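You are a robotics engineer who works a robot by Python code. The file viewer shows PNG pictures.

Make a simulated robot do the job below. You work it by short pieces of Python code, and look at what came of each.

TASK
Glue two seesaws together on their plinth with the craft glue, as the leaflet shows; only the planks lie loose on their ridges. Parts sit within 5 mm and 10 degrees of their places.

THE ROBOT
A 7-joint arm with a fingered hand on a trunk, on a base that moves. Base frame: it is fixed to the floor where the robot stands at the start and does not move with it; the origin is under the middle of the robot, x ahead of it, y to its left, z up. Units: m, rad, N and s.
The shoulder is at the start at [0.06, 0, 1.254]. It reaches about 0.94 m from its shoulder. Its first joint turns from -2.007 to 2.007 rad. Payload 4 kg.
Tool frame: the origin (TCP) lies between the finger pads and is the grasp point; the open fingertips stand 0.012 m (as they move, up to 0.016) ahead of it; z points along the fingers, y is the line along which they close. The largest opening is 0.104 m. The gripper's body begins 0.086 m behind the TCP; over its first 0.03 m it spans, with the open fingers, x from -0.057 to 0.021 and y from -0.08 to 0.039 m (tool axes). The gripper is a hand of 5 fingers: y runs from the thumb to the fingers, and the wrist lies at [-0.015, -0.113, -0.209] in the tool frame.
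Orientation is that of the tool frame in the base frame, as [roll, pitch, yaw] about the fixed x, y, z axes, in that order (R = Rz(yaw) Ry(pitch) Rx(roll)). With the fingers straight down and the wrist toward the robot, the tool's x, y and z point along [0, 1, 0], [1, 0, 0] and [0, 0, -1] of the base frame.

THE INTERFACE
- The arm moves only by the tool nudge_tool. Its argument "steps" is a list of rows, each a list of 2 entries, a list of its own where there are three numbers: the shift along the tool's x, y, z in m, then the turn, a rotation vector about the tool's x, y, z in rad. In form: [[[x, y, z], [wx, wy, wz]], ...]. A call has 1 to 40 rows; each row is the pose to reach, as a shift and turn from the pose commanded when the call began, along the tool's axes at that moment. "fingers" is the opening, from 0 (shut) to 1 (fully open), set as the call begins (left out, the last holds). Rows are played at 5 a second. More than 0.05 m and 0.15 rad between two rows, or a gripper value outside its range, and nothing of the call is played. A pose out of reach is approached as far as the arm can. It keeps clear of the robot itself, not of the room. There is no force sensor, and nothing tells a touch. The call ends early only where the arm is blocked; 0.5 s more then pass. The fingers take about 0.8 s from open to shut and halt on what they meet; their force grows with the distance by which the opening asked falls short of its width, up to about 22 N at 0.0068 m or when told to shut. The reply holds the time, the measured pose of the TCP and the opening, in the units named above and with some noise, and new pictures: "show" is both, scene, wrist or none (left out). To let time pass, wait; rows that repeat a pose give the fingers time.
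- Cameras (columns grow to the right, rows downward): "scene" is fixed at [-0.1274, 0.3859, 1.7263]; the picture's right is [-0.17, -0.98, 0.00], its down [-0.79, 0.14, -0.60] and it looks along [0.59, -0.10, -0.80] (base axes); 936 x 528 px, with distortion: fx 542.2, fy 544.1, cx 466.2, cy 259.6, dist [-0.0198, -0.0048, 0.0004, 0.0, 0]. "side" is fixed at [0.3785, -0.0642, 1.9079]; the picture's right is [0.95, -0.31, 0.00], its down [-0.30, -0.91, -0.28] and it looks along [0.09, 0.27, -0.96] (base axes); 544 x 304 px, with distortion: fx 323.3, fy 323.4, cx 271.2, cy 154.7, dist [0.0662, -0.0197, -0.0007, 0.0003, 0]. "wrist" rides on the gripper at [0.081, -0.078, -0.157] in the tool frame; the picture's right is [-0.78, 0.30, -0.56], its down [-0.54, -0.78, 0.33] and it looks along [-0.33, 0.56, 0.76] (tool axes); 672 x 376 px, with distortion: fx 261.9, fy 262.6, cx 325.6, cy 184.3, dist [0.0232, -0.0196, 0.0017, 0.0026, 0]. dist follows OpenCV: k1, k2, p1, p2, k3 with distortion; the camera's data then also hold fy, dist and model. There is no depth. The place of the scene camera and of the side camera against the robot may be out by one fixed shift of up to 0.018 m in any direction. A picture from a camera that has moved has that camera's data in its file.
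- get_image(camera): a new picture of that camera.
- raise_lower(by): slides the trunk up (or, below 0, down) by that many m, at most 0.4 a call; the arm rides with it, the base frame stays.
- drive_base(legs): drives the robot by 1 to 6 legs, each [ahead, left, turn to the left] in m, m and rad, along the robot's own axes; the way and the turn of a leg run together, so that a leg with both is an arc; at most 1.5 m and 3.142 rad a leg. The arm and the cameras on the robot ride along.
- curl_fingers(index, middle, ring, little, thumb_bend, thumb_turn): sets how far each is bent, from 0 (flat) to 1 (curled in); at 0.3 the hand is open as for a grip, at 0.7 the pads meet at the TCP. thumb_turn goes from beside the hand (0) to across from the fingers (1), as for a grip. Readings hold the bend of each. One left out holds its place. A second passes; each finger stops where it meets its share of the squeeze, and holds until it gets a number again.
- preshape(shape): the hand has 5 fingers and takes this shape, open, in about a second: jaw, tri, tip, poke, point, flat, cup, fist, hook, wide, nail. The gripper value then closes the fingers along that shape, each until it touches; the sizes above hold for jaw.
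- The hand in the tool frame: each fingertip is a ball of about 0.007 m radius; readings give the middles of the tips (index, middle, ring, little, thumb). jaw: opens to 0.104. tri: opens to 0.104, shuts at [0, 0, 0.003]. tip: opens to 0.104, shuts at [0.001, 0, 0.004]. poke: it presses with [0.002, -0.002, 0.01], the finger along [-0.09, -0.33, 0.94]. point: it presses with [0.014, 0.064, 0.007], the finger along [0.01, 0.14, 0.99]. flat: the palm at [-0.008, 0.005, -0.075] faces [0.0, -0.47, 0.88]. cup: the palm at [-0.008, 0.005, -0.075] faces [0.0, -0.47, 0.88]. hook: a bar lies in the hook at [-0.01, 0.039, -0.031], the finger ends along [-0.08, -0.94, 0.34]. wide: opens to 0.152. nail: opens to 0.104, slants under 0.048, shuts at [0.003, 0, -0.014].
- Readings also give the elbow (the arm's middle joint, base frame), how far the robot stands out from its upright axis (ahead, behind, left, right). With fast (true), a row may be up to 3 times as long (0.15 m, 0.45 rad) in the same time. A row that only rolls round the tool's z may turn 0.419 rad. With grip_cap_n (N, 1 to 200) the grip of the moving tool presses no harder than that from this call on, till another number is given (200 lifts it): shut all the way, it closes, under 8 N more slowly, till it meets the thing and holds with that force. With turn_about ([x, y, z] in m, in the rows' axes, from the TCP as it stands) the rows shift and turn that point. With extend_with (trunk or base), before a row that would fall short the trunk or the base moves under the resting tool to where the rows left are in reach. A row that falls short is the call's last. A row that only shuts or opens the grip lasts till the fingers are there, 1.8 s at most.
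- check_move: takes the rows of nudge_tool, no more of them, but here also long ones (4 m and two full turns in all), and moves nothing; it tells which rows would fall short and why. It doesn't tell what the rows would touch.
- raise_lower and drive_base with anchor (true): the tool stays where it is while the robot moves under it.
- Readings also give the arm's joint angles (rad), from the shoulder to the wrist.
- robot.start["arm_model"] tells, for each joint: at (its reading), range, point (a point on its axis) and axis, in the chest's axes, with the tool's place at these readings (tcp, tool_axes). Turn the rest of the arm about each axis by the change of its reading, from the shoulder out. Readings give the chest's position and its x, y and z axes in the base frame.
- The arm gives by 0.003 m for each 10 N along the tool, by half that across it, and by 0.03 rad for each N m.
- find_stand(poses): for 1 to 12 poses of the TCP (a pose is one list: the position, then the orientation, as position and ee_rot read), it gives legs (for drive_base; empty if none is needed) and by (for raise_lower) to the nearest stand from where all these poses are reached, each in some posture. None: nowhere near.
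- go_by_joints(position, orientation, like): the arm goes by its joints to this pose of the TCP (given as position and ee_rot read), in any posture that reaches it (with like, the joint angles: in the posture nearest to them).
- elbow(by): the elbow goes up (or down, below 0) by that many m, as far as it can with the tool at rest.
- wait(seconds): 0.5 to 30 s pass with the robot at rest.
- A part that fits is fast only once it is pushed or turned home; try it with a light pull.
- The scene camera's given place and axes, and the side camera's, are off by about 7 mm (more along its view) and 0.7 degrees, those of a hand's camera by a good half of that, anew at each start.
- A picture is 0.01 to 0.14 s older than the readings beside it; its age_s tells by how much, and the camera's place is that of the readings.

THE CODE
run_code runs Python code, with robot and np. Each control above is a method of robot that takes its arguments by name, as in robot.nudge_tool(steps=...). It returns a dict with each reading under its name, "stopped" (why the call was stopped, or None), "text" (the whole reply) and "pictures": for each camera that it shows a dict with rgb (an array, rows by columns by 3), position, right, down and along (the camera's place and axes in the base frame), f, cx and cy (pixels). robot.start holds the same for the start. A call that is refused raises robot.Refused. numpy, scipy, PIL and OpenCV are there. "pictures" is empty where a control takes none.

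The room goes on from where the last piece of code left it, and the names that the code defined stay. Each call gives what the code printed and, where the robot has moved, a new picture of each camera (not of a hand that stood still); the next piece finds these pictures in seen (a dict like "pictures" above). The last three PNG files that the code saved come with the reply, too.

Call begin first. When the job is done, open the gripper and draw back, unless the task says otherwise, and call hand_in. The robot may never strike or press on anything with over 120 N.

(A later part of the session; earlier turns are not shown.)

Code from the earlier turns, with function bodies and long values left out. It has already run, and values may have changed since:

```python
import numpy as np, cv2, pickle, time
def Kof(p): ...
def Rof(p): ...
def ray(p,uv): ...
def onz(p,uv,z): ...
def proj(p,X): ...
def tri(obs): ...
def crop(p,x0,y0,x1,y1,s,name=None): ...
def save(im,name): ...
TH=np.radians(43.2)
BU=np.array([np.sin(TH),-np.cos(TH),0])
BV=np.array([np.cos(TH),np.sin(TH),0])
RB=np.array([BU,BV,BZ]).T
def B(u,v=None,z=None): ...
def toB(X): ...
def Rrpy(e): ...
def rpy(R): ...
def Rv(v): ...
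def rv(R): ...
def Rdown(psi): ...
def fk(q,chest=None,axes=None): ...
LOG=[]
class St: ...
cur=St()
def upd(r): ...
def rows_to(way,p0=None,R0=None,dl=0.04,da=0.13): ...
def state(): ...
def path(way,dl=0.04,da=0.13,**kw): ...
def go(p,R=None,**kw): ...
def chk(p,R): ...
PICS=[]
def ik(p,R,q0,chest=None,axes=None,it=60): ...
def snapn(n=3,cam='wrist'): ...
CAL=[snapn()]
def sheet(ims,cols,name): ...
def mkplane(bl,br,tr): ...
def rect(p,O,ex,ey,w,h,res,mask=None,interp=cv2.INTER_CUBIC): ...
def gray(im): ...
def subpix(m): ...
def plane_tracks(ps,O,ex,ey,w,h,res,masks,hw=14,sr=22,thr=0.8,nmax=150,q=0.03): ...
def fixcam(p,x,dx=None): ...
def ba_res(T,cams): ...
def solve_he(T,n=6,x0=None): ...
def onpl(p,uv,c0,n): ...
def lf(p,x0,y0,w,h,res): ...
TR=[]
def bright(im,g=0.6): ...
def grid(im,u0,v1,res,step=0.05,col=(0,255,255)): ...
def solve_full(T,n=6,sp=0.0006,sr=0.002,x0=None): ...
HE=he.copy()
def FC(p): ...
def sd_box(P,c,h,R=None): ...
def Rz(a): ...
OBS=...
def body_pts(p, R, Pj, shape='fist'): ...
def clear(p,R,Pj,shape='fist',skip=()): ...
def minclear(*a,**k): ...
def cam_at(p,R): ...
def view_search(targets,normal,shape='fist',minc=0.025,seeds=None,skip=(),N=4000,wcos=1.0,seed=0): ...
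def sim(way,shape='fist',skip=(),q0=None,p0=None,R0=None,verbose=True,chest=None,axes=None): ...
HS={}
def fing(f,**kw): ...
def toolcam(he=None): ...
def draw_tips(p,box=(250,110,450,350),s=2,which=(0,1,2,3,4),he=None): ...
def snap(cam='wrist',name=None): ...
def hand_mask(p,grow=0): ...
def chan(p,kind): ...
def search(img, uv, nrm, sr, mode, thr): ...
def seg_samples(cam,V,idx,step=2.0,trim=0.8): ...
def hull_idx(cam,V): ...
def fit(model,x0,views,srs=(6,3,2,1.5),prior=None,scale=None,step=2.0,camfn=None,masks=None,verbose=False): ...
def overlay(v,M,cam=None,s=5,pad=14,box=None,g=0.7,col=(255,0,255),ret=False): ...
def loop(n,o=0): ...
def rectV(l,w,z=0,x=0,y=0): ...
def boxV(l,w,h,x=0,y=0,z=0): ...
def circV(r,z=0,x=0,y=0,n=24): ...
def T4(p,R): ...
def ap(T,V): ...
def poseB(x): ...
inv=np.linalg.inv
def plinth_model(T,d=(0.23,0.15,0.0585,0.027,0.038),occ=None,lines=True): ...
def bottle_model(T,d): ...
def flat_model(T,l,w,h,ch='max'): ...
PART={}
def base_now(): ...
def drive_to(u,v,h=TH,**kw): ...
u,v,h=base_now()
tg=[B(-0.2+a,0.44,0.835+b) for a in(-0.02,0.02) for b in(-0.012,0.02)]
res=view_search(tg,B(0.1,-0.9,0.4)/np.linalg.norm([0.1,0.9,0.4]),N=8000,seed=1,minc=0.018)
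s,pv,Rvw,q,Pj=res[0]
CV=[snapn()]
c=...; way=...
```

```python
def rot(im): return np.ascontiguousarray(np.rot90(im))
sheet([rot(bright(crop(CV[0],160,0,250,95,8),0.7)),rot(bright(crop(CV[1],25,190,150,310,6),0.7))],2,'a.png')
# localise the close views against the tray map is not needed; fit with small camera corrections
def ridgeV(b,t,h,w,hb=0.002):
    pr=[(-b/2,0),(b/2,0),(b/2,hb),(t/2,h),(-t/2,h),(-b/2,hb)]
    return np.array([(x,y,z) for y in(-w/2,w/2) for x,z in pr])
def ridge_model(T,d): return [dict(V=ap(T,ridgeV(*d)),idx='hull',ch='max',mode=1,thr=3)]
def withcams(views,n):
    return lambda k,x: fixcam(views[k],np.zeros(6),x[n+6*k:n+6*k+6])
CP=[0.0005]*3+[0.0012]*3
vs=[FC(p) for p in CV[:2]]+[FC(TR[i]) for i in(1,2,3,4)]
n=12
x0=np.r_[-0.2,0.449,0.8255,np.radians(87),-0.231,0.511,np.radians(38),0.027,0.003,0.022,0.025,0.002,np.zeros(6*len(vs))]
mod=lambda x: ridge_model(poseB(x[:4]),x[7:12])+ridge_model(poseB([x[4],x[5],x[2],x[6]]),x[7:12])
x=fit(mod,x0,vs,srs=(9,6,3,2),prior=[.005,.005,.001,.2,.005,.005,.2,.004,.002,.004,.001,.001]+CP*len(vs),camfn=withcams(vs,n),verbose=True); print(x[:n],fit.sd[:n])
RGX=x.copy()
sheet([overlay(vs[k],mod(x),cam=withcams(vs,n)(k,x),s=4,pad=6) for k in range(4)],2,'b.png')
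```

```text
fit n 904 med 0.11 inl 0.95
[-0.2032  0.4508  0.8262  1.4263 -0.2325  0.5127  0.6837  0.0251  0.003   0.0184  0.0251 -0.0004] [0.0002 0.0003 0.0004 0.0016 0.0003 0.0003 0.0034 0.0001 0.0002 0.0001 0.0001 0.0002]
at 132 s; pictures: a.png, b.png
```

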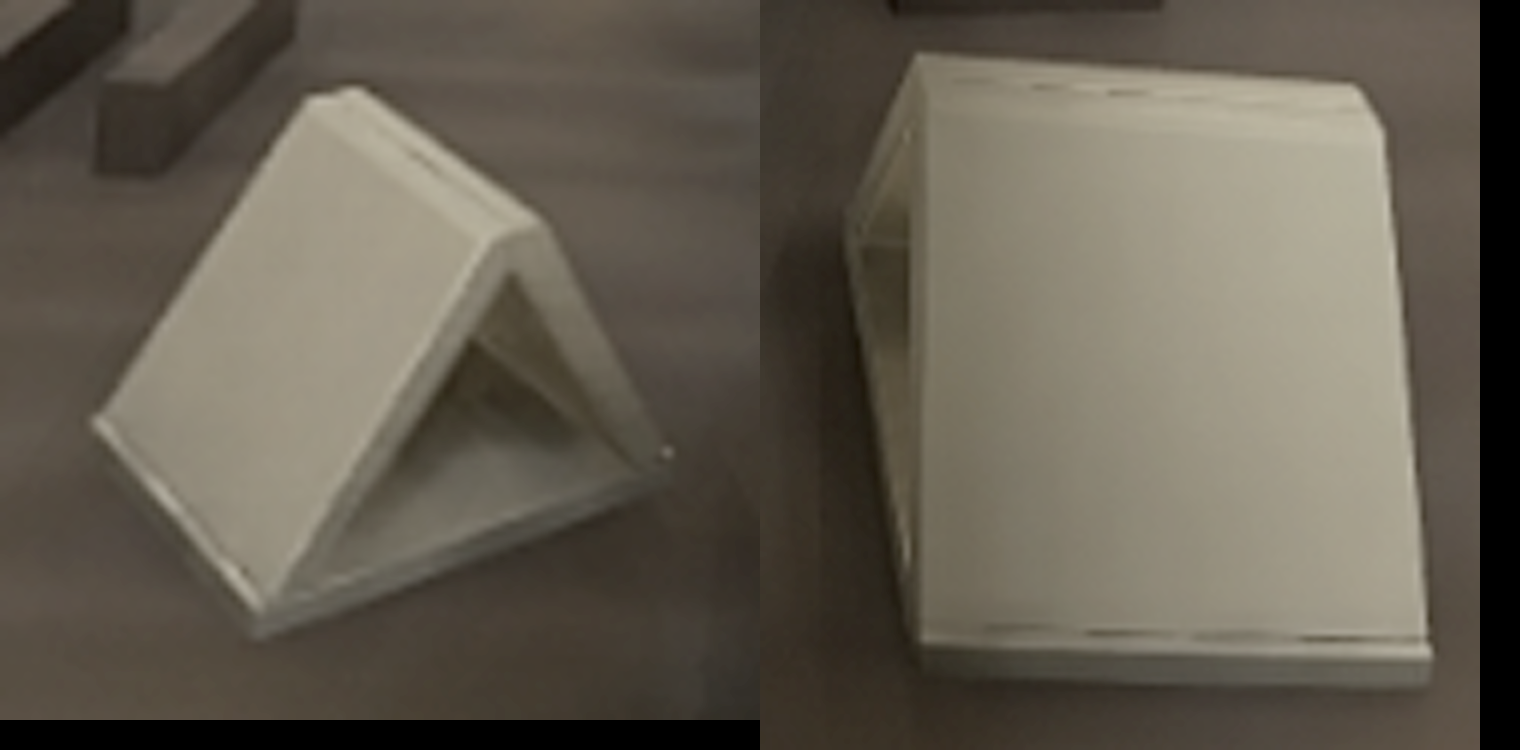

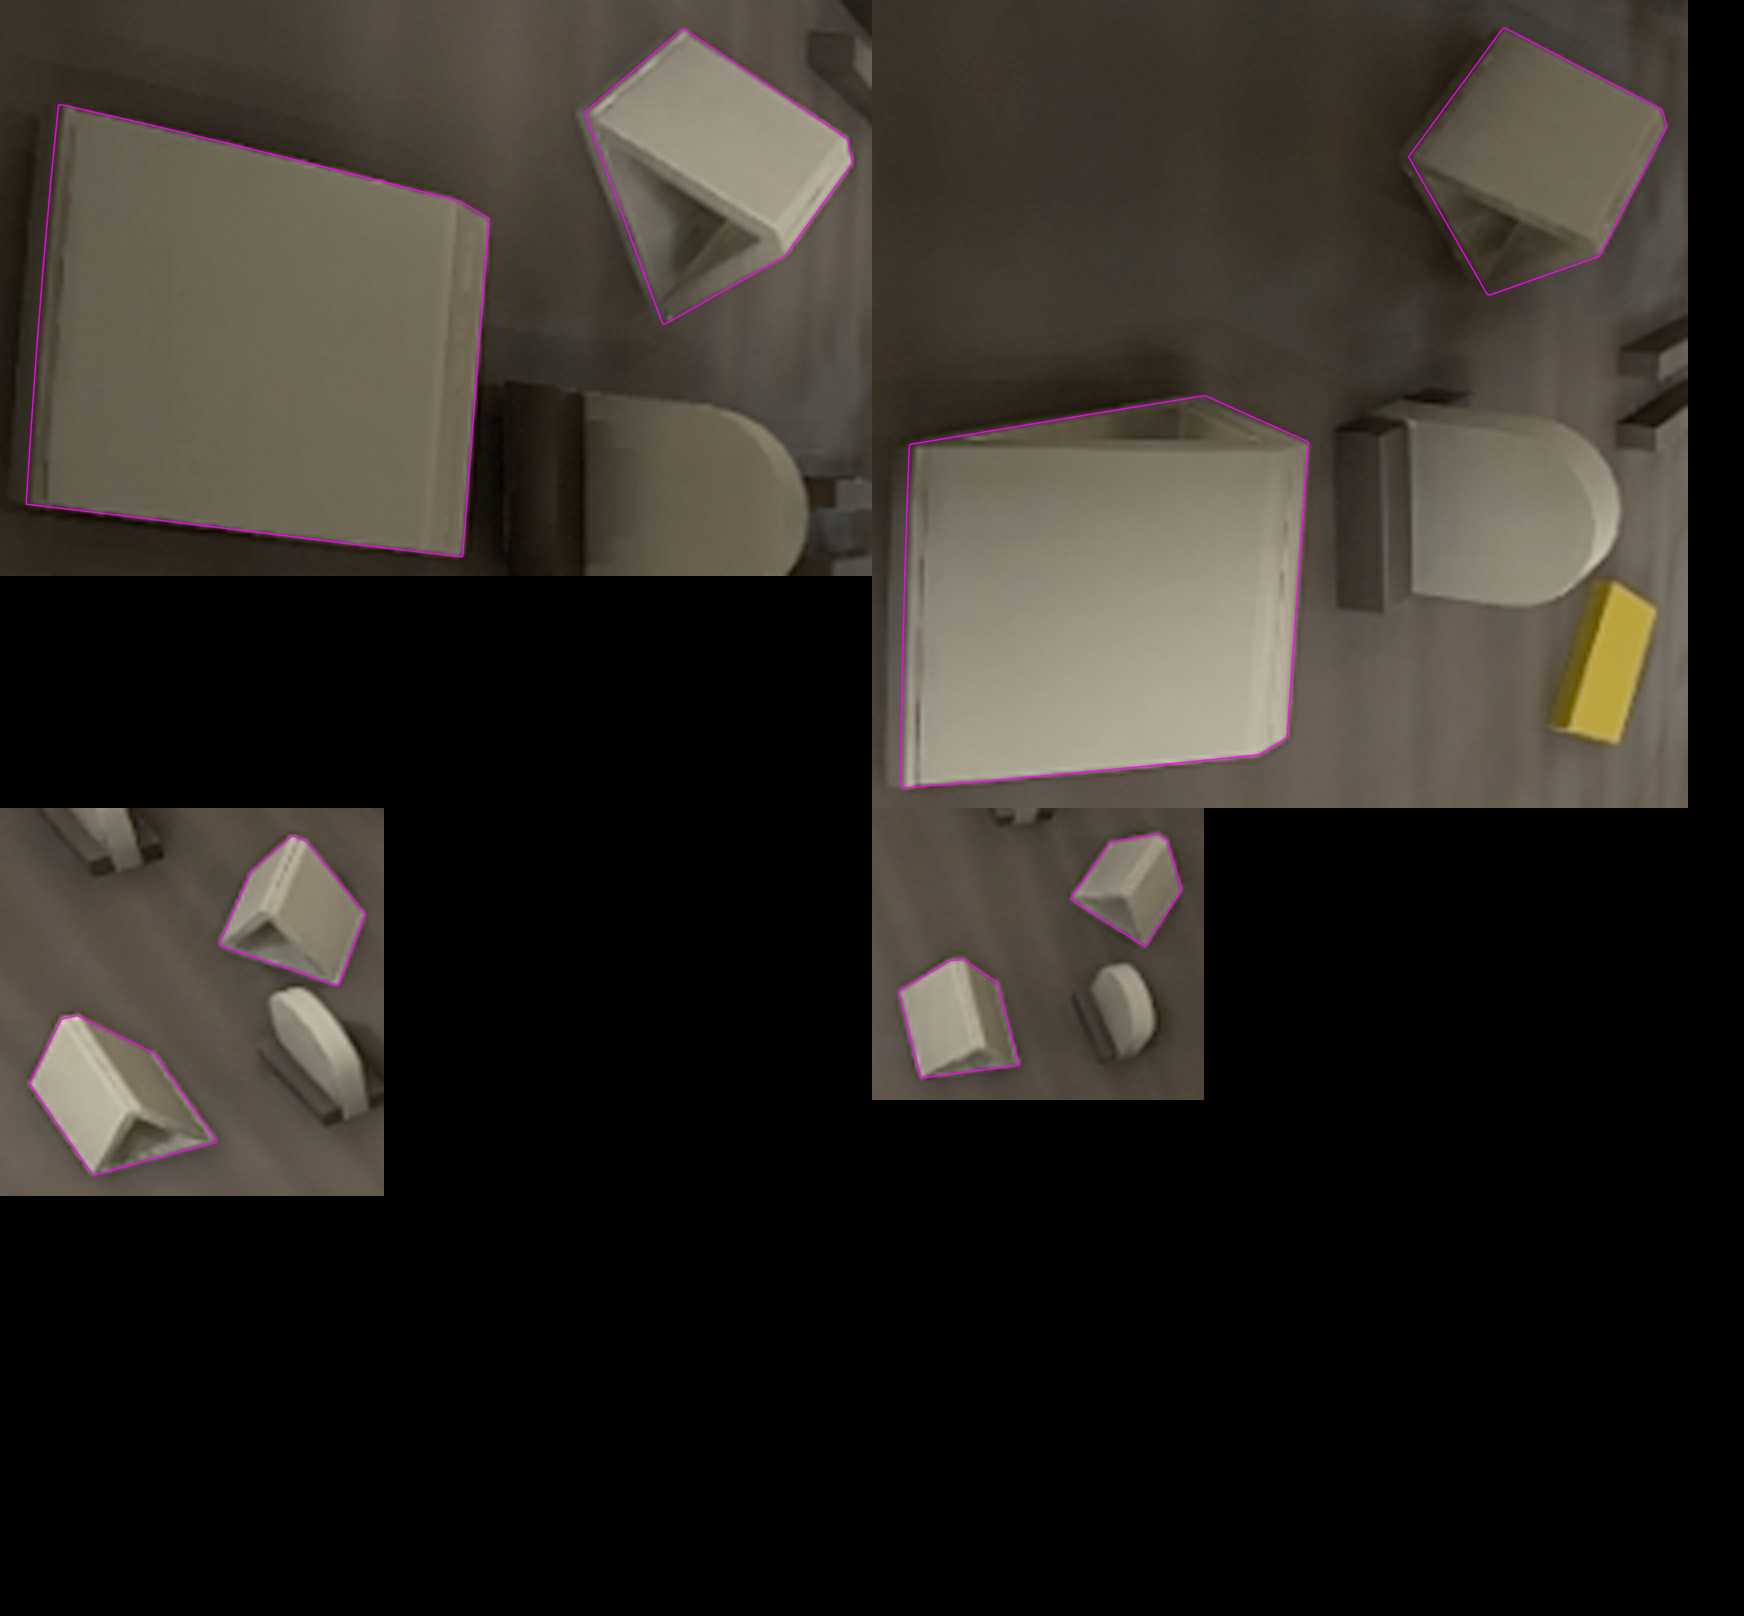

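```python
def plank_outline(z,L=0.2,w=0.025,n=9):
    a=np.linspace(-np.pi/2,np.pi/2,n); r=w/2
    e=np.c_[L/2-r+r*np.cos(a),r*np.sin(a),np.full(n,z)]
    return np.vstack([e,e*[-1,-1,1]])
def plank_model(T,d=(0.2,0.025,0.0585,0.0835,0.046,0.0065),occ=None,marks=True,ch='max',mode=1):
    # origin: middle of the top face
    L,w,x1,x2,xc,rc=d
    M=[dict(V=ap(T,plank_outline(0,L,w)),idx='hull',ch=ch,mode=mode,thr=3,occ=occ)]
    if marks:
        V=np.array([(s*x,y,0) for s in(-1,1) for x in(x1,x2) for y in(-0.010,0.010)])
        M.append(dict(V=ap(T,V),idx=[(0,1),(2,3),(4,5),(6,7)],ch='lum',mode=-2,thr=2,occ=occ))
        M.append(dict(V=ap(T,np.vstack([circV(rc,0,-xc,0,16),circV(rc,0,xc,0,16)])),idx=loop(16)+loop(16,16),ch='lum',mode=-2,thr=2,occ=occ))
    return M
vs=[FC(p) for p in [CV[0],CV[2],CV[3]]]+[FC(TR[i]) for i in(0,1,2,3)]
n=12; x0=np.r_[-0.042,0.440,0.830,np.radians(-4),0,0,0.2,0.025,0.0585,0.0835,0.046,0.0065,np.zeros(6*len(vs))]
mod=lambda x: plank_model(poseB(x[:6]),x[6:12])
x=fit(mod,x0,vs,srs=(7,5,3,2),prior=[.005,.005,.003,.2,.02,.05]+[.003]*6+CP*len(vs),camfn=withcams(vs,n),verbose=True); print(x[:n],fit.sd[:n])
PART['P1']=x[:6].copy(); PKD=x[6:12].copy(); c3=withcams(vs,n)(2,x); T=poseB(x[:6])
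im=rect(c3,ap(T,[[-0.02,-0.0125,0.003]])[0],T[:3,0],-T[:3,2],0.04,0.012,0.00004)[0]
save(grid(bright(im,0.5),-0.02,0.003,0.00004,0.002),'a.png')
vs=[FC(TR[i]) for i in(1,5,6,7)]; n=6
mod=lambda x: plank_model(poseB(x[:6]),PKD)
x=fit(mod,np.r_[-0.161,0.733,0.830,np.radians(73),0,0,np.zeros(24)],vs,srs=(6,4,3,2),prior=[.005,.005,.003,.2,.02,.05]+CP*len(vs),camfn=withcams(vs,n),verbose=True); print(x[:n]); PART['P2']=x[:6].copy()
def backV(t,w,h,rh):
    a=np.linspace(0,np.pi,11); pr=[(-w/2,0),(w/2,0)]+[(w/2*np.cos(b),h-rh+rh*np.sin(b)) for b in a]
    return np.array([(x,y,z) for x in(-t/2,t/2) for y,z in pr])
def back_model(T,d,zmin=0.008,occ=None,ch='max',mode=1):
    V=backV(*d); V2=V.copy(); V2[:,2]=np.maximum(V2[:,2],zmin)
    return [dict(V=ap(T,V2),idx='hull',ch=ch,mode=mode,thr=3,occ=occ,keep=(lambda i,j:max(V[i,2],V[j,2])>zmin) if zmin>0 else None)]
vs=[FC(p) for p in CV[:3]]+[FC(TR[i]) for i in(1,2,3,4)]; n=10
mod=lambda x: back_model(poseB([x[0],x[1],0.825,x[2]]),x[6:10])+back_model(poseB([x[3],x[4],0.825,x[5]]),x[6:10])
x=fit(mod,np.r_[-0.193,0.492,np.pi/2,-0.269,0.492,np.pi/2,0.0064,0.0225,0.028,0.011,np.zeros(6*len(vs))],vs,srs=(7,5,3,2),prior=[.005,.005,.1]*2+[.002,.002,.005,.003]+CP*len(vs),camfn=withcams(vs,n),verbose=True); print(x[:n],fit.sd[:n])
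PART['B1']=np.array([x[0],x[1],0.825,x[2]]); PART['B2']=np.array([x[3],x[4],0.825,x[5]]); BKD=x[6:10].copy()
sheet([overlay(vs[k],mod(x)[:1],cam=withcams(vs,n)(k,x),s=5,pad=16) for k in range(2)]+[rot(bright(crop(CV[3],215,175,275,215,10))),rot(bright(crop(CV[2],195,310,255,350,10)))],4,'b.png')
```

```text
fit n 1614 med 0.11 inl 0.96
[-0.0435  0.4408  0.8299 -0.0718 -0.0126 -0.0019  0.2008  0.0252  0.0581  0.0839  0.0461  0.0064] [0.0002 0.0002 0.0004 0.0008 0.0025 0.0012 0.0003 0.0001 0.0001 0.0001 0.0001 0.    ]
fit n 702 med 0.10 inl 1.00
[-0.1625  0.7335  0.8298  1.2693  0.011   0.0013]
fit n 261 med 0.08 inl 1.00
[-0.1936  0.4914  1.5668 -0.2717  0.4918  1.5666  0.0057  0.022   0.028   0.011 ] [0.0002 0.0003 0.0088 0.0003 0.0003 0.011  0.0002 0.0001 0.0004 0.0002]
at 132 s; pictures: a.png, b.png
```

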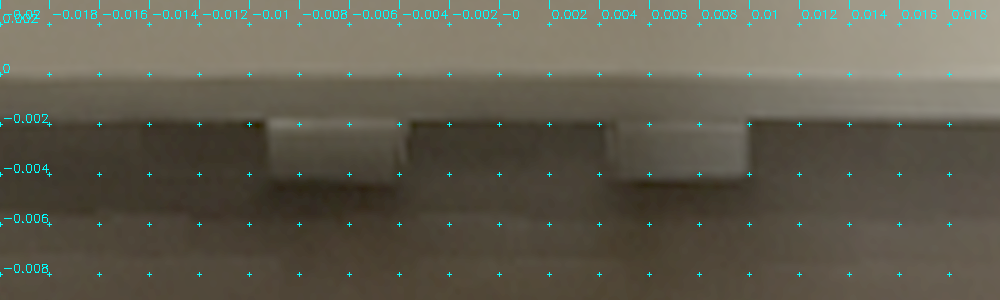

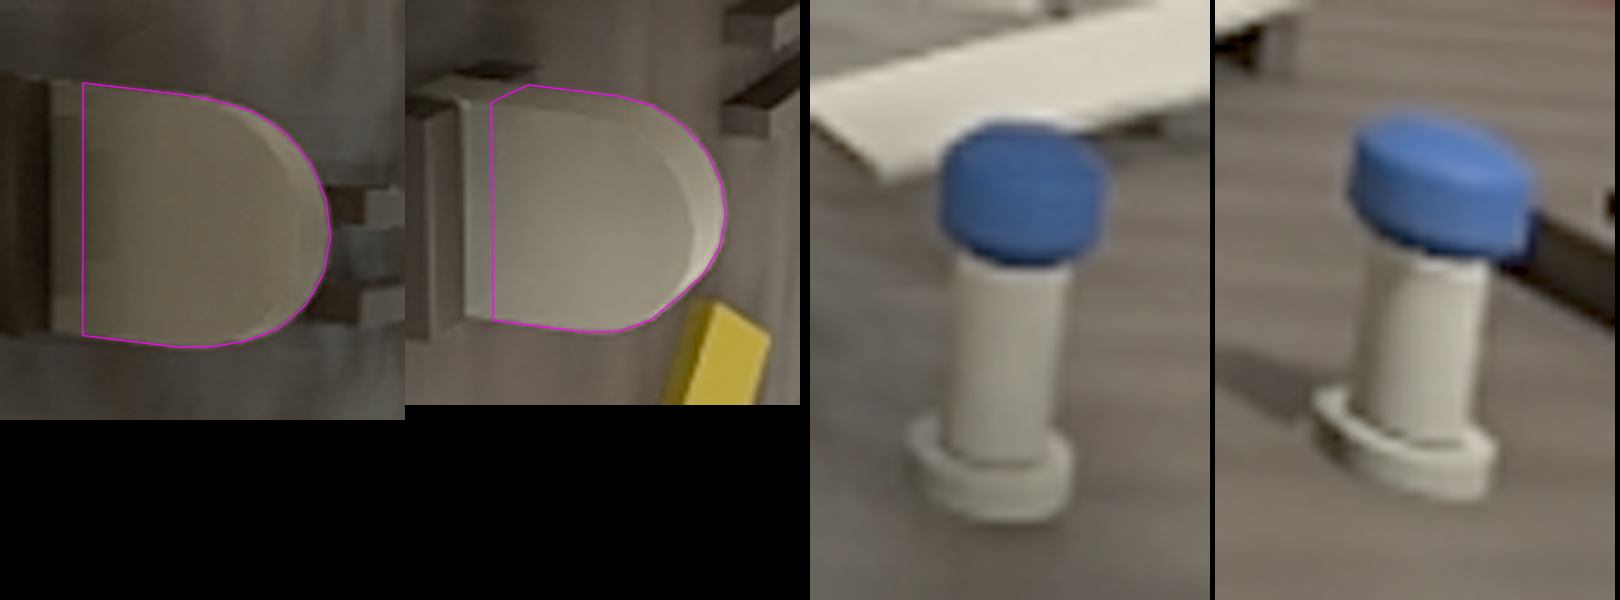

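```python
PKD=np.array([0.2005,0.025,0.058,0.0839,0.046,0.0064]); BKD=np.array([0.0058,0.022,0.028,0.011]); RGD=np.array([0.025,0.003,0.0197,0.025,0.0018])
def handle_model(T,d,occ=None,foot=True,fch='max',fmode=1):
    rf,hf,rs,h1,rh,h2,rt=d
    head=ap(T,np.vstack([circV(rh-0.001,h1,n=16),circV(rh,h1+0.001,n=16),circV(rh,h2-0.002,n=16),circV(rt,h2,n=16)]))
    stem=ap(T,np.vstack([circV(rs,hf,n=16),circV(rs,h1,n=16)])); ft=ap(T,np.vstack([circV(rf,0,n=16),circV(rf,hf,n=16)])); occ=list(occ or [])
    M=[dict(V=head,idx='hull',ch='blue',mode=1,thr=4,occ=occ)]
    if foot: M+=[dict(V=stem,idx='hull',ch=fch,mode=fmode,thr=4,occ=occ+[head,ft],og=1),dict(V=ft,idx='hull',ch=fch,mode=fmode,thr=4,occ=occ+[head,stem],og=1)]
    return M
vs=[FC(p) for p in CV[2:4]]+[FC(TR[i]) for i in(0,1,2,6,7)]; n=9
mod=lambda x: handle_model(poseB([x[0],x[1],0.825,0]),x[2:9])
x=fit(mod,np.r_[0.0065,0.5405,0.006,0.003,0.004,0.021,0.0063,0.028,0.004,np.zeros(6*len(vs))],vs,srs=(5,4,3,2),step=1,prior=[.005,.005]+[.002]*7+CP*len(vs),camfn=withcams(vs,n),verbose=True); print(x[:n],fit.sd[:n])
HD=x[2:9].copy(); PART['H1']=np.array([x[0],x[1],0.825,0])
ims=[overlay(vs[k],mod(x),cam=withcams(vs,n)(k,x),s=7,pad=6) for k in(0,1,2,5)]
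vs=[FC(p) for p in CV+TR]
for k,uv in {'H2':(-0.017,0.795),'H3':(-0.262,0.684),'H4':(-0.238,0.820)}.items():
    x=fit(lambda x:handle_model(poseB([x[0],x[1],0.825,0]),HD),uv,vs,srs=(4,3,2),step=1,prior=[.01,.01],verbose=True); PART[k]=np.array([*x,0.825,0]); print(k,x)
vs=[FC(p) for p in [CV[3],CAL[5],TR[0],TR[1],TR[2],TR[6],TR[7]]]
for k,uv in {'B3':(0.138,0.499),'B4':(0.138,0.571)}.items():
    x=fit(lambda x:back_model(poseB([x[0],x[1],0.825,x[2]]),BKD),[*uv,np.pi/2],vs,srs=(4,3,2),step=1,prior=[.01,.01,.1],verbose=True); PART[k]=np.array([x[0],x[1],0.825,x[2]]); print(k,x)
PART['G1']=np.array([RGX[0],RGX[1],0.825,RGX[3]]); PART['G2']=np.array([RGX[4],RGX[5],0.825,RGX[6]])
sheet(ims,4,'a.png')
im=bright(rect(FC(TR[7]),B(-0.01,0.68,0.831),BU,-BV,0.1,0.08,0.00015)[0]); im2=bright(rect(FC(TR[5]),B(-0.30,0.80,0.831),BU,-BV,0.1,0.18,0.0002)[0])
sheet([grid(im,-0.01,0.68,0.00015,0.01),grid(im2,-0.30,0.80,0.0002,0.01)],2,'b.png')
```

```text
fit n 313 med 0.13 inl 0.93
[0.0072 0.5422 0.006  0.0028 0.0037 0.0181 0.0058 0.0254 0.0037] [0.0002 0.0003 0.0001 0.0003 0.0001 0.0002 0.     0.0002 0.0004]
fit n 339 med 0.32 inl 0.79
H2 [-0.0167  0.7991]
fit n 262 med 0.46 inl 0.71
H3 [-0.2639  0.688 ]
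fit n 215 med 0.34 inl 0.80
H4 [-0.2406  0.8276]
fit n 62 med 0.06 inl 1.00
B3 [0.1387 0.4997 1.565 ]
fit n 114 med 0.19 inl 0.93
B4 [0.139  0.5714 1.5561]
at 132 s; pictures: a.png, b.png
```

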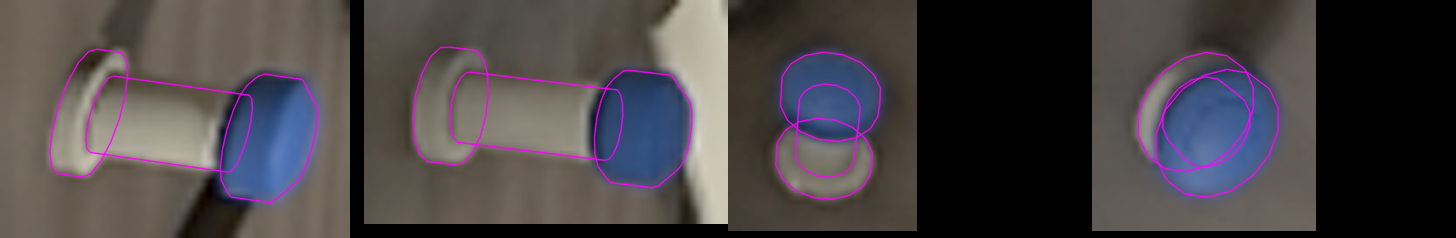

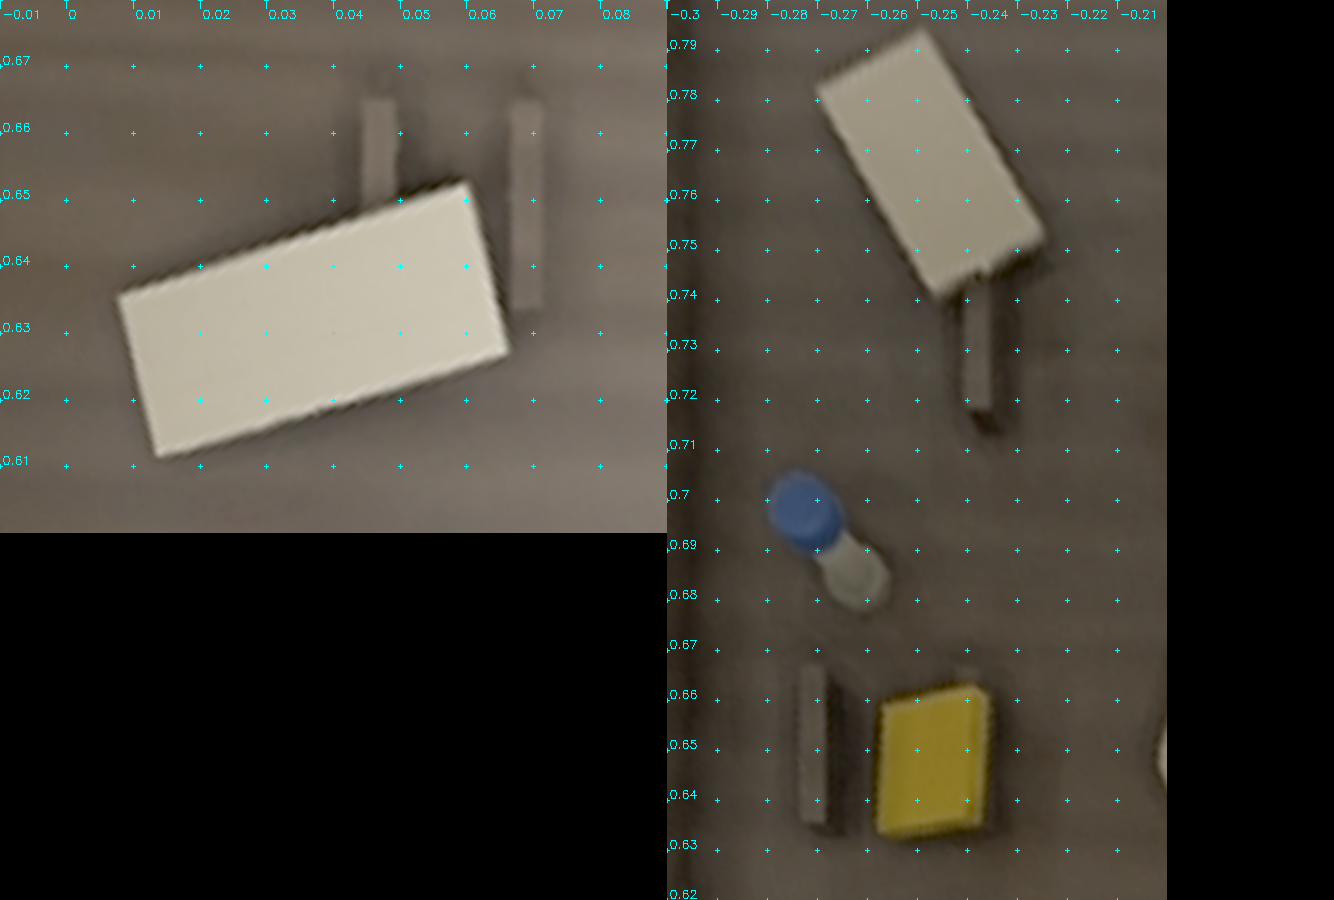

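```python
HD=np.array([0.006,0.003,0.0038,0.018,0.0059,0.0255,0.0038])
p=HS['nail',0.34]; c=toolcam(); pc=dict(p); pc.update({k:c[k] for k in('position','right','down','along','f','fy','cx','cy')})
ims=[]
for x0 in (0.002,0.009):
    im=rect(pc,np.array([x0,-0.07,-0.07]),np.array([0,1.,0]),np.array([0,0,1.]),0.14,0.085,0.00016)[0]
    im=bright(im,0.5)
    for y in np.arange(-0.07,0.07,0.01):
        for z in np.arange(-0.07,0.015,0.01): cv2.drawMarker(im,(int((y+0.07)/0.00016),int((z+0.07)/0.00016)),(0,255,255) if abs(y)>1e-4 and abs(z)>1e-4 else (255,0,0),cv2.MARKER_CROSS,7,1)
    ims.append(im)
sheet(ims,1,'a.png')
way=[(cur.p+[0,0,0.06],None),(B(-0.05,0.58,0.97),Rdown(20))]; sim(way); path(way,dl=0.03,da=0.1); state()
```

```text
clear {'tray': 0.074, 'parts': 0.054} err 0.0 jm [0.87 0.95 1.65 0.45 2.44 0.88 2.34] q [-0.65  0.91 -0.57  1.9   0.14 -0.06  0.67]
t 136.8 tcpB [-0.0506  0.5792  0.9693] rpy [179.6   0.  110. ] w 0.0001 q [-0.65  0.91 -0.56  1.91  0.21 -0.08  0.6 ] elbowB [-0.171  0.293  1.472] chest z 1.2543
at 137 s; pictures: scene, wrist, side, a.png
```

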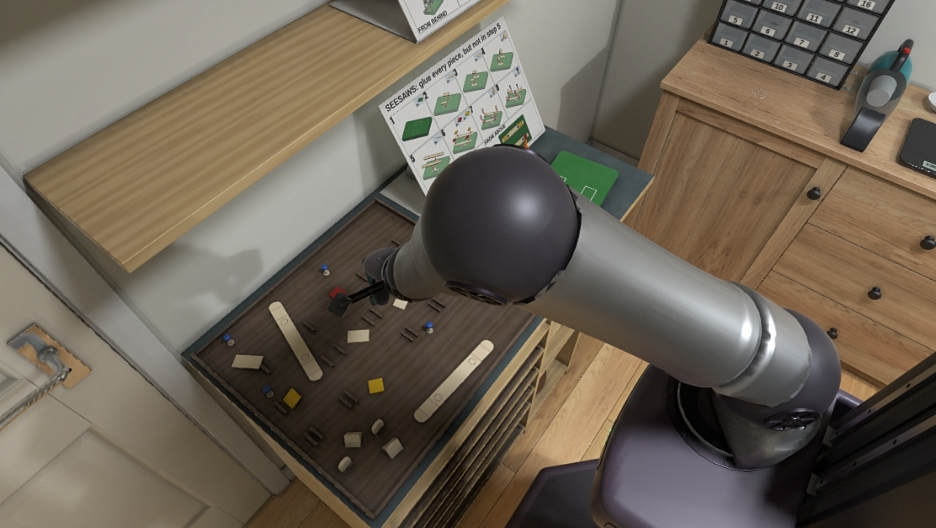

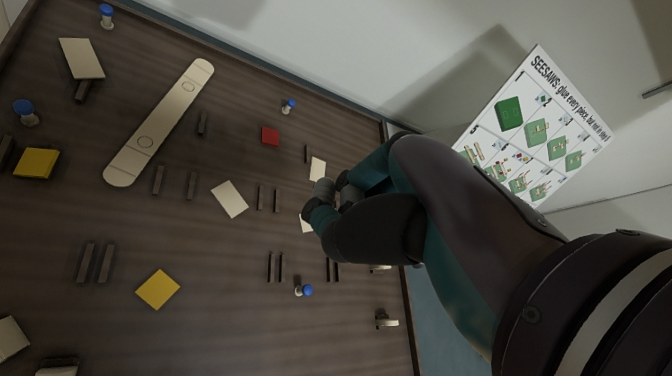

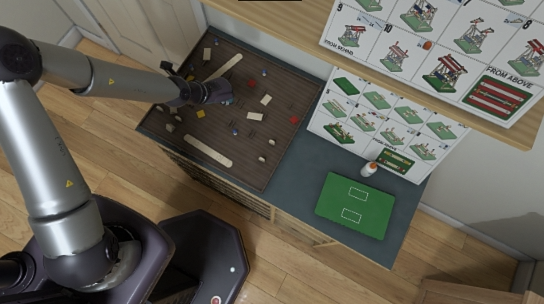

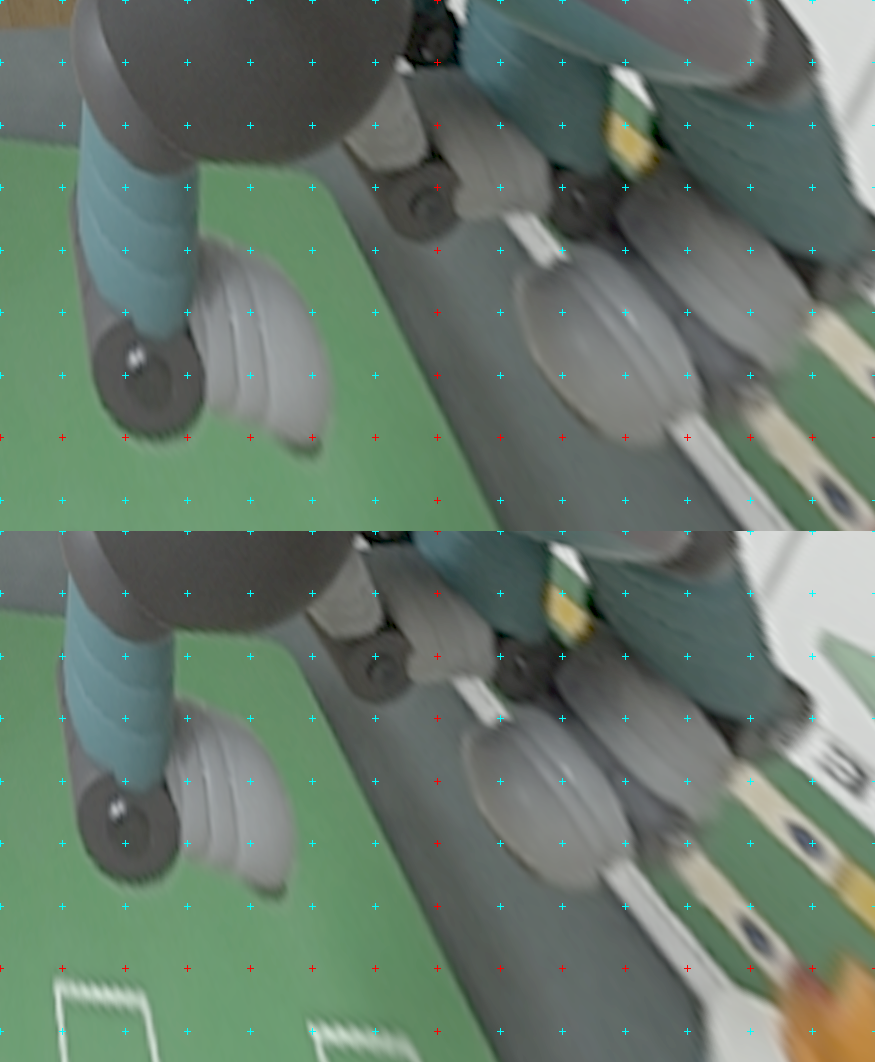

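```python
lib6=r'''
def Rb(a): return Rdown(a-46.8)
def TC():
    c=toolcam(); return T4(c['position'],Rof(c))
def Tcam(c): return T4(c['position'],Rof(c))
def with_pose(p,Tc):
    c=dict(p); c['position']=Tc[:3,3].copy(); c['right'],c['down'],c['along']=Tc[:3,:3].T.copy(); return c
def look(n=2,wait=0.0):
    if wait: upd(robot.wait(seconds=wait))
    ps=[]
    for i in range(n):
        ps.append(snap())
        if i<n-1: PICS.pop()
    p=ps[-1]; p['rgb']=np.clip(np.mean([q['rgb'].astype(float) for q in ps],0)+0.5,0,255).astype(np.uint8)
    c=fixcam(p,HE); Tt=Tcam(c)@inv(TC())
    # average with the arm's own reading
    Tt=T4((Tt[:3,3]+cur.p)/2,Tt[:3,:3]@Rv(rv(Tt[:3,:3].T@cur.R)/2))
    c=with_pose(c,Tt@TC()); c['T']=Tt; cur.p=Tt[:3,3].copy(); cur.R=Tt[:3,:3].copy()
    return c
def intool(v): return with_pose(v,TC())
def mv(way,dl=0.04,da=0.13,hold=0,**kw):
    # small moves: dead-reckon the pose instead of taking the noisy reading
    rows=rows_to(way,dl=dl,da=da); rows+=[rows[-1]]*hold; assert len(rows)<=40,len(rows)
    Rl=cur.R
    for w in way: Rl=Rl if w[1] is None else w[1]
    r=upd(robot.nudge_tool(steps=rows,**kw)); cur.dev=toB(cur.p-np.array(way[-1][0]))
    if not r.get('stopped') and np.linalg.norm(cur.dev)<0.008: cur.p=np.array(way[-1][0],float); cur.R=Rl
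    else: print('DEV',cur.dev,r['text'][:200])
    return r
def fing(f,rows=1,**kw):
    p,R=cur.p,cur.R; r=upd(robot.nudge_tool(steps=[[[0,0,0],[0,0,0]]]*rows,fingers=float(np.clip(f,0,1)),**kw)); cur.dev=toB(cur.p-p); cur.p,cur.R=p,R; return r
def pause(s):
    p,R=cur.p,cur.R; r=upd(robot.wait(seconds=s)); cur.p,cur.R=p,R; return r
def tips(): T=np.array(cur.r['fingertips']); return np.round(T[[0,4]]*1000,1).tolist()
def xB(T):
    R=RB.T@T[:3,:3]; yaw=np.arctan2(R[1,0]-R[0,1],R[0,0]+R[1,1]); w=rv(Rv([0,0,-yaw])@R); return np.r_[toB(T[:3,3]),yaw,w[:2]]
def fx(x): return np.round(x[:3],4).tolist()+np.round(np.degrees(x[3:6]),1).tolist()
def top_model(T,l,w,ch='max',occ=None,mode=1,thr=4): return [dict(V=ap(T,rectV(l,w)),idx='hull',ch=ch,mode=mode,thr=thr,occ=occ)]
def delta(x): return T4(np.array(x[:3]),Rv(x[3:6]))
def refit(T,modelfn,views,prior,srs=(5,3,2,1.5),step=1.5,**kw):
    x=fit(lambda x:modelfn(T@delta(x)),np.zeros(6),views,srs=srs,prior=prior,step=step,**kw); refit.x=x; return T@delta(x)
UP=np.array([0,0,1.])
GRIPR=np.array([[-1,0,0],[0,1,0],[0,0,-1.]])   # tool axes in a part frame (y across the part, z down)
'''
open('lib6.py','w').write(lib6); exec(lib6)
def gpose(Tp,pt_part,pt_tool,flip=False,Rg=None):
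    # tool pose that puts pt_tool on pt_part
    R=Tp[:3,:3]@(Rz(180) if flip else np.eye(3))@(GRIPR if Rg is None else Rg)
    return ap(Tp,[pt_part])[0]-R@np.array(pt_tool),R
ZT=0.825
TS1=poseB([-0.0838,0.6433,0.827,np.radians(-48.3)])
NAIL=np.array([0.002,-0.0003,-0.008])
p,R=gpose(TS1,[-0.006,0,-0.002],NAIL); print(toB(p),toB(R[:,1]))
upd(robot.preshape(shape='nail')); fing(0.34); print(cur.w,tips())
sim([(p+UP*0.03,R)],shape='nail',skip=('parts',))
mv([(p+UP*0.03,R)],dl=0.03); v=look(wait=0.5); state()
TS1=refit(TS1,lambda T:top_model(T,0.04,0.025),[v],[.005,.005,.0007,.003,.003,.1],verbose=True); print(fx(xB(TS1)))
def tipmarks(T,rd=None):
    F=np.array((rd or cur.r)['fingertips']); return [dict(V=ap(T,circV(0.007,F[k,2]+0.007,F[k,0],F[k,1],12)),idx=loop(12),col=(0,255,0)) for k in(0,4)]
p,R=gpose(TS1,[-0.006,0,-0.002],NAIL)
save(overlay(v,top_model(TS1,0.04,0.025)+tipmarks(T4(p,R)),box=(220,130,400,330),s=5),'a.png')
```

```text
[-0.0862  0.6465  0.817 ] [0.7466 0.6652 0.    ]
0.0342 [[2.6, 23.3, -13.2], [1.9, -26.7, -14.6]]
clear {'bench': 0.016, 'tray': 0.0} err 0.0 jm [1.11 1.2  1.71 0.83 2.3  1.61 1.92] q [-0.84  1.51 -0.86  1.36  0.56  0.4   1.08]
t 142.6 tcpB [-0.0852  0.649   0.8484] rpy [179.9  -0.2  85. ] w 0.0348 q [-0.83  1.5  -0.85  1.36  0.55  0.39  1.08] elbowB [-0.263  0.306  1.28 ] chest z 1.2543
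fit n 17 med 0.31 inl 0.76
[-0.083, 0.6459, 0.8269, -44.3, -0.0, 0.0]
at 143 s; pictures: scene, wrist, side, a.png
```

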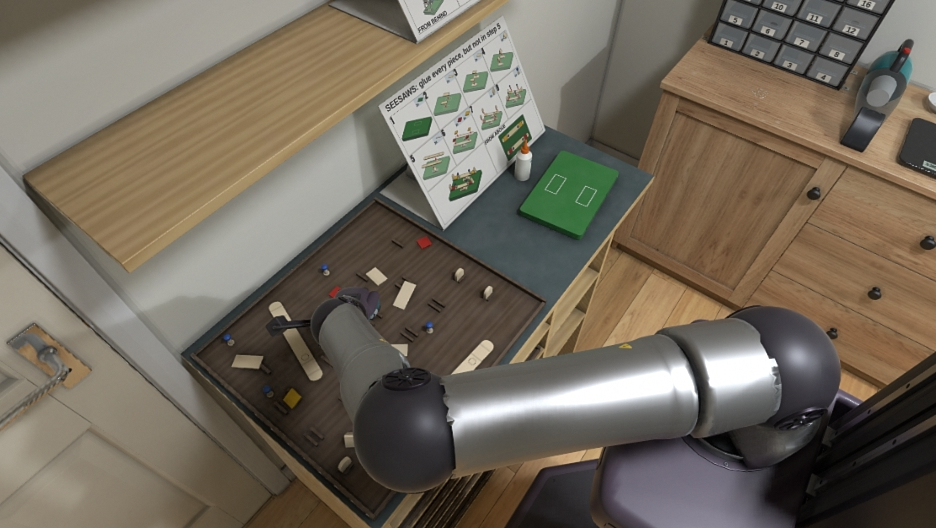

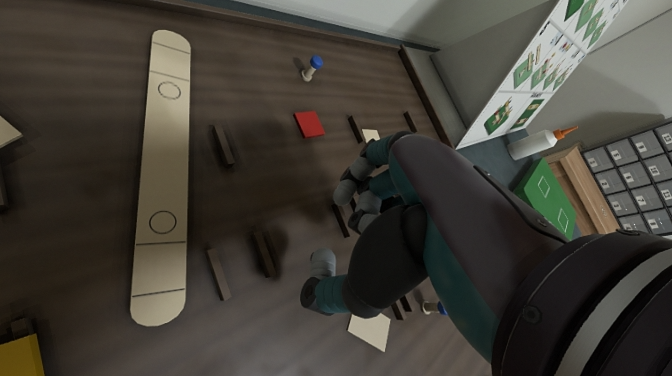

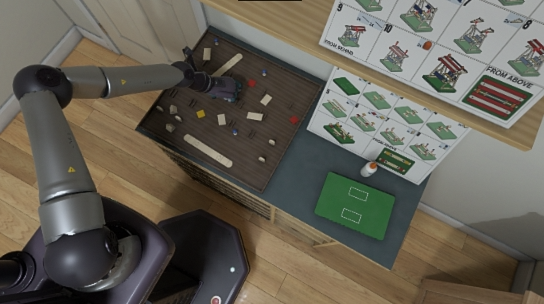

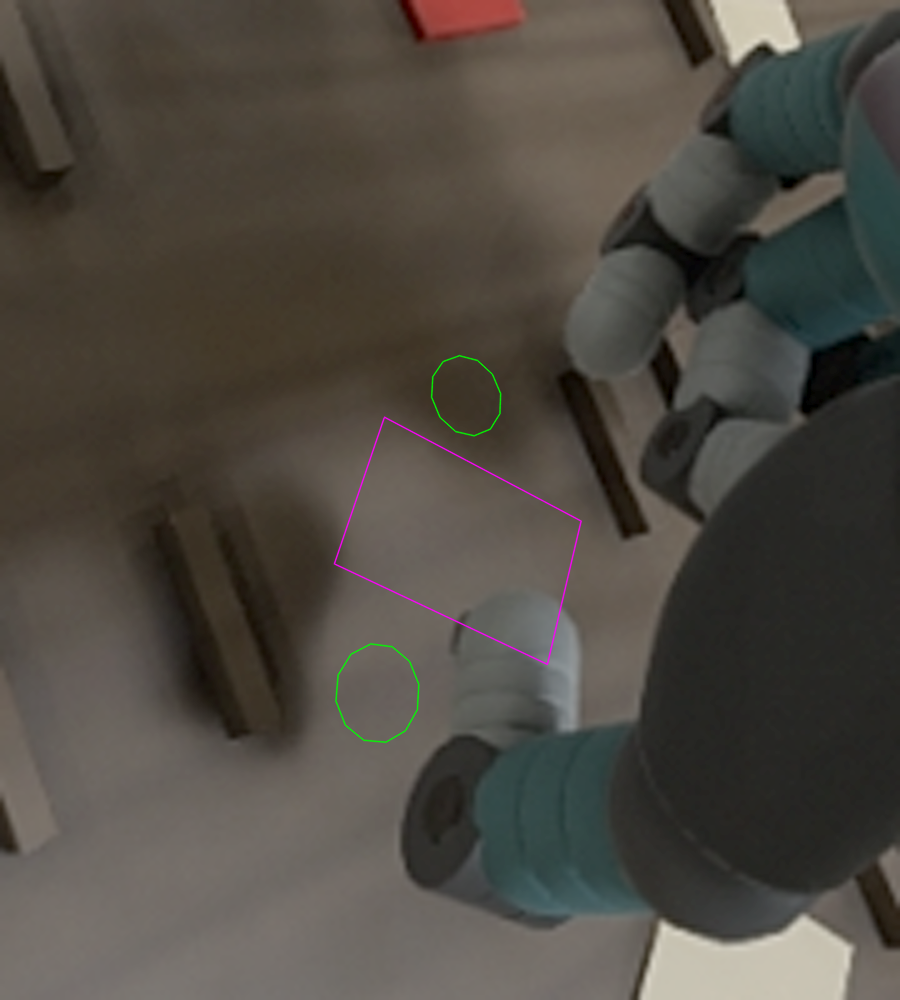

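```python
for l in LOG[-7:]: print(l['clock'],toB(l['position']),l['ee_rot'],l['joint angles'],l['shape'],l['gripper_width'],l['trunk travel left (down, up)'],l['chest position'],l['stopped'])
print(cur.r['text'])
print(toB(onz(v,(370,328),0.827)))
mv([(cur.p+UP*0.05,None)],dl=0.015); v2=look(wait=0.5); print(cur.dev)
```

```text
131.9 [0.0266 0.5446 0.9002] [2.825, 0.966, 2.804] [-1.066, 1.822, -0.81, 2.073, 0.504, -1.117, 0.129] fist 0.0001 [-0.835, 0.155] [0.0139, 0.0134, 1.2534] None
132.4 [0.0267 0.5445 0.9001] [2.825, 0.966, 2.804] [-1.066, 1.822, -0.81, 2.073, 0.504, -1.117, 0.129] fist 0.0001 [-0.835, 0.155] [0.0139, 0.0134, 1.2533] None
136.8 [-0.0506  0.5792  0.9693] [3.135, 0.0, 1.92] [-0.649, 0.906, -0.565, 1.911, 0.206, -0.082, 0.599] fist 0.0001 [-0.835, 0.155] [0.0147, 0.013, 1.2543] None
137.7 [-0.0496  0.5787  0.9691] [3.135, 0.0, 1.92] [-0.649, 0.908, -0.565, 1.913, 0.206, -0.084, 0.599] nail 0.0929 [-0.835, 0.155] [0.0147, 0.013, 1.2543] None
139.8 [-0.0497  0.5786  0.9692] [3.135, 0.0, 1.92] [-0.649, 0.908, -0.565, 1.913, 0.206, -0.084, 0.599] nail 0.0342 [-0.835, 0.155] [0.0147, 0.0129, 1.2543] None
142.1 [-0.0859  0.6494  0.8481] [3.14, -0.004, 1.484] [-0.829, 1.497, -0.846, 1.361, 0.546, 0.387, 1.086] nail 0.0348 [-0.835, 0.155] [0.0146, 0.0135, 1.2543] None
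142.6 [-0.0859  0.6495  0.8483] [3.14, -0.004, 1.484] [-0.829, 1.497, -0.846, 1.361, 0.546, 0.387, 1.084] nail 0.0348 [-0.835, 0.155] [0.0146, 0.0135, 1.2543] None
clock: 142.6
position: [0.4147, 0.5072, 0.8483]
ee_rot: [3.14, -0.004, 1.484]
gripper_width: 0.0348
shape: nail
bend: [0.67, 0.93, 0.95, 0.96, 0.47, 1.0]
fingertips: [[0.002, 0.0244, -0.0141], [-0.0095, -0.0039, -0.0472], [-0.0252, -0.0069, -0.055], [-0.036, -0.0079, -0.0622], [0.0019, -0.0267, -0.0146]]
joint angles: [-0.829, 1.497, -0.846, 1.361, 0.546, 0.387, 1.084]
elbow: [0.0429, 0.4017, 1.2804]
trunk travel left (down, up): [-0.835, 0.155]
robot x, y, heading: [0.0129, 0.0105, 0.77]
stands out: [0.682, 0.276, 0.339, 0.276]
chest position: [0.0146, 0.0135, 1.2543]
chest axes: [[0.7176, 0.6965, -0.0018], [-0.6965, 0.7175, -0.0017], [0.0001, 0.0025, 1.0]]
[-0.0646  0.5631  0.827 ]
[-0.0016 -0.001   0.001 ]
at 144 s; pictures: scene, wrist, side
```

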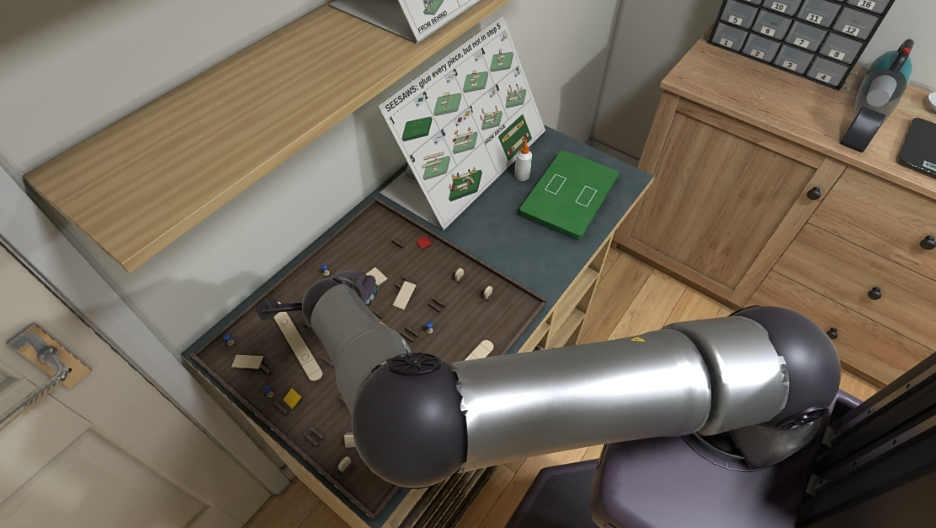

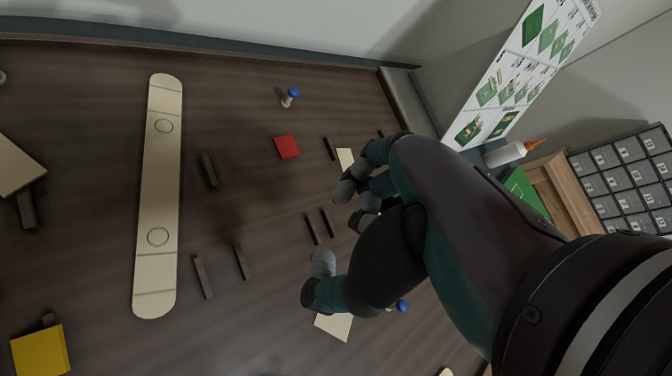

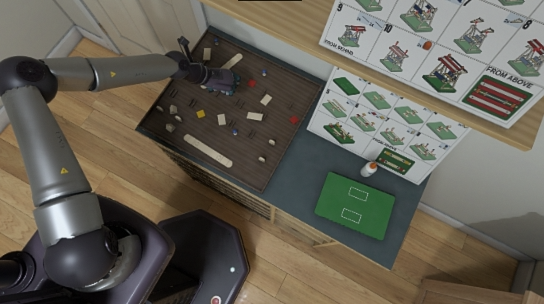

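```python
def ease(way,p0=None,R0=None,vmax=0.03,wmax=0.12,acc=0.006,wacc=0.035):
    # rows with a smooth start and stop along the whole way
    p0=cur.p if p0 is None else p0; R0=cur.R if R0 is None else R0
    P=[p0];Rs=[R0];S=[0.];V=[]
    for w in way:
        pb=np.array(w[0],float); Rb_=Rs[-1] if w[1] is None else w[1]; a=np.linalg.norm(rv(Rs[-1].T@Rb_)); l=np.linalg.norm(pb-P[-1])
        d=max(l,a*vmax/wmax,1e-6); P.append(pb); Rs.append(Rb_); S.append(S[-1]+d); V.append(w[2] if len(w)>2 else vmax)
    S=np.array(S); n=400; s=np.linspace(0,S[-1],n+1); ds=s[1]; seg=np.clip(np.searchsorted(S,s,side='right')-1,0,len(V)-1); v=np.array(V)[seg].astype(float)
    for k in range(1,len(S)-1):
        a,b=P[k]-P[k-1],P[k+1]-P[k]; na,nb=np.linalg.norm(a),np.linalg.norm(b)
        turn=np.linalg.norm(a/na-b/nb) if min(na,nb)>1e-5 else 1.
        j=int(round(S[k]/ds)); v[j]=min(v[j],max(acc,1.5*acc/max(turn,1e-3)))
    v[0]=v[-1]=min(v[0],acc*0.3)
    for j in range(1,n+1): v[j]=min(v[j],np.sqrt(v[j-1]**2+2*acc*ds))
    for j in range(n-1,-1,-1): v[j]=min(v[j],np.sqrt(v[j+1]**2+2*acc*ds))
    t=np.r_[0,np.cumsum(ds/((v[1:]+v[:-1])/2))]; N=max(1,int(np.ceil(t[-1]))); out=[]
    for si in np.interp(np.arange(1,N+1)*t[-1]/N,t,s):
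        k=min(np.searchsorted(S,si,side='right')-1,len(V)-1); f=min(1.,(si-S[k])/(S[k+1]-S[k]))
        out.append((P[k]+(P[k+1]-P[k])*f,Rs[k]@Rv(rv(Rs[k].T@Rs[k+1])*f)))
    return out
def play(poses,hold=0,**kw):
    poses=list(poses)+[poses[-1]]*hold
    while poses:
        ch,poses=poses[:40],poses[40:]; p0,R0=cur.p,cur.R
        rows=[[(R0.T@(p-p0)).tolist(),rv(R0.T@R).tolist()] for p,R in ch]
        r=upd(robot.nudge_tool(steps=rows,**kw)); kw.pop('fingers',None); cur.dev=toB(cur.p-ch[-1][0]); cur.rdev=rv(ch[-1][1].T@cur.R)
        if r.get('stopped') or np.linalg.norm(cur.dev)>0.008 or np.linalg.norm(cur.rdev)>0.05: raise RuntimeError('move fell short %s %s %s'%(cur.dev,cur.rdev,r['text'][:300]))
        cur.p,cur.R=ch[-1][0].copy(),ch[-1][1].copy()
    return r
def mv(way,vmax=0.025,wmax=0.11,acc=0.005,hold=0,**kw): return play(ease(way,vmax=vmax,wmax=wmax,acc=acc),hold=hold,**kw)
t0=cur.t; mv([(B(0.02,0.56,0.93),Rb(70))]); print(cur.t-t0,cur.dev); v=look(wait=0.5)
a=bright(rect(v,B(-0.2,0.80,0.827),BU,-BV,0.32,0.32,0.0004)[0]); b=bright(rect(FC(TR[6]),B(-0.2,0.80,0.827),BU,-BV,0.32,0.32,0.0004)[0])
sheet([grid(a,-0.2,0.8,0.0004),grid(b,-0.2,0.8,0.0004)],2,'a.png')
```

```text
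2.5999999999999943 [-0.0009 -0.0004 -0.0003]
at 147 s; pictures: scene, wrist, side, a.png
```

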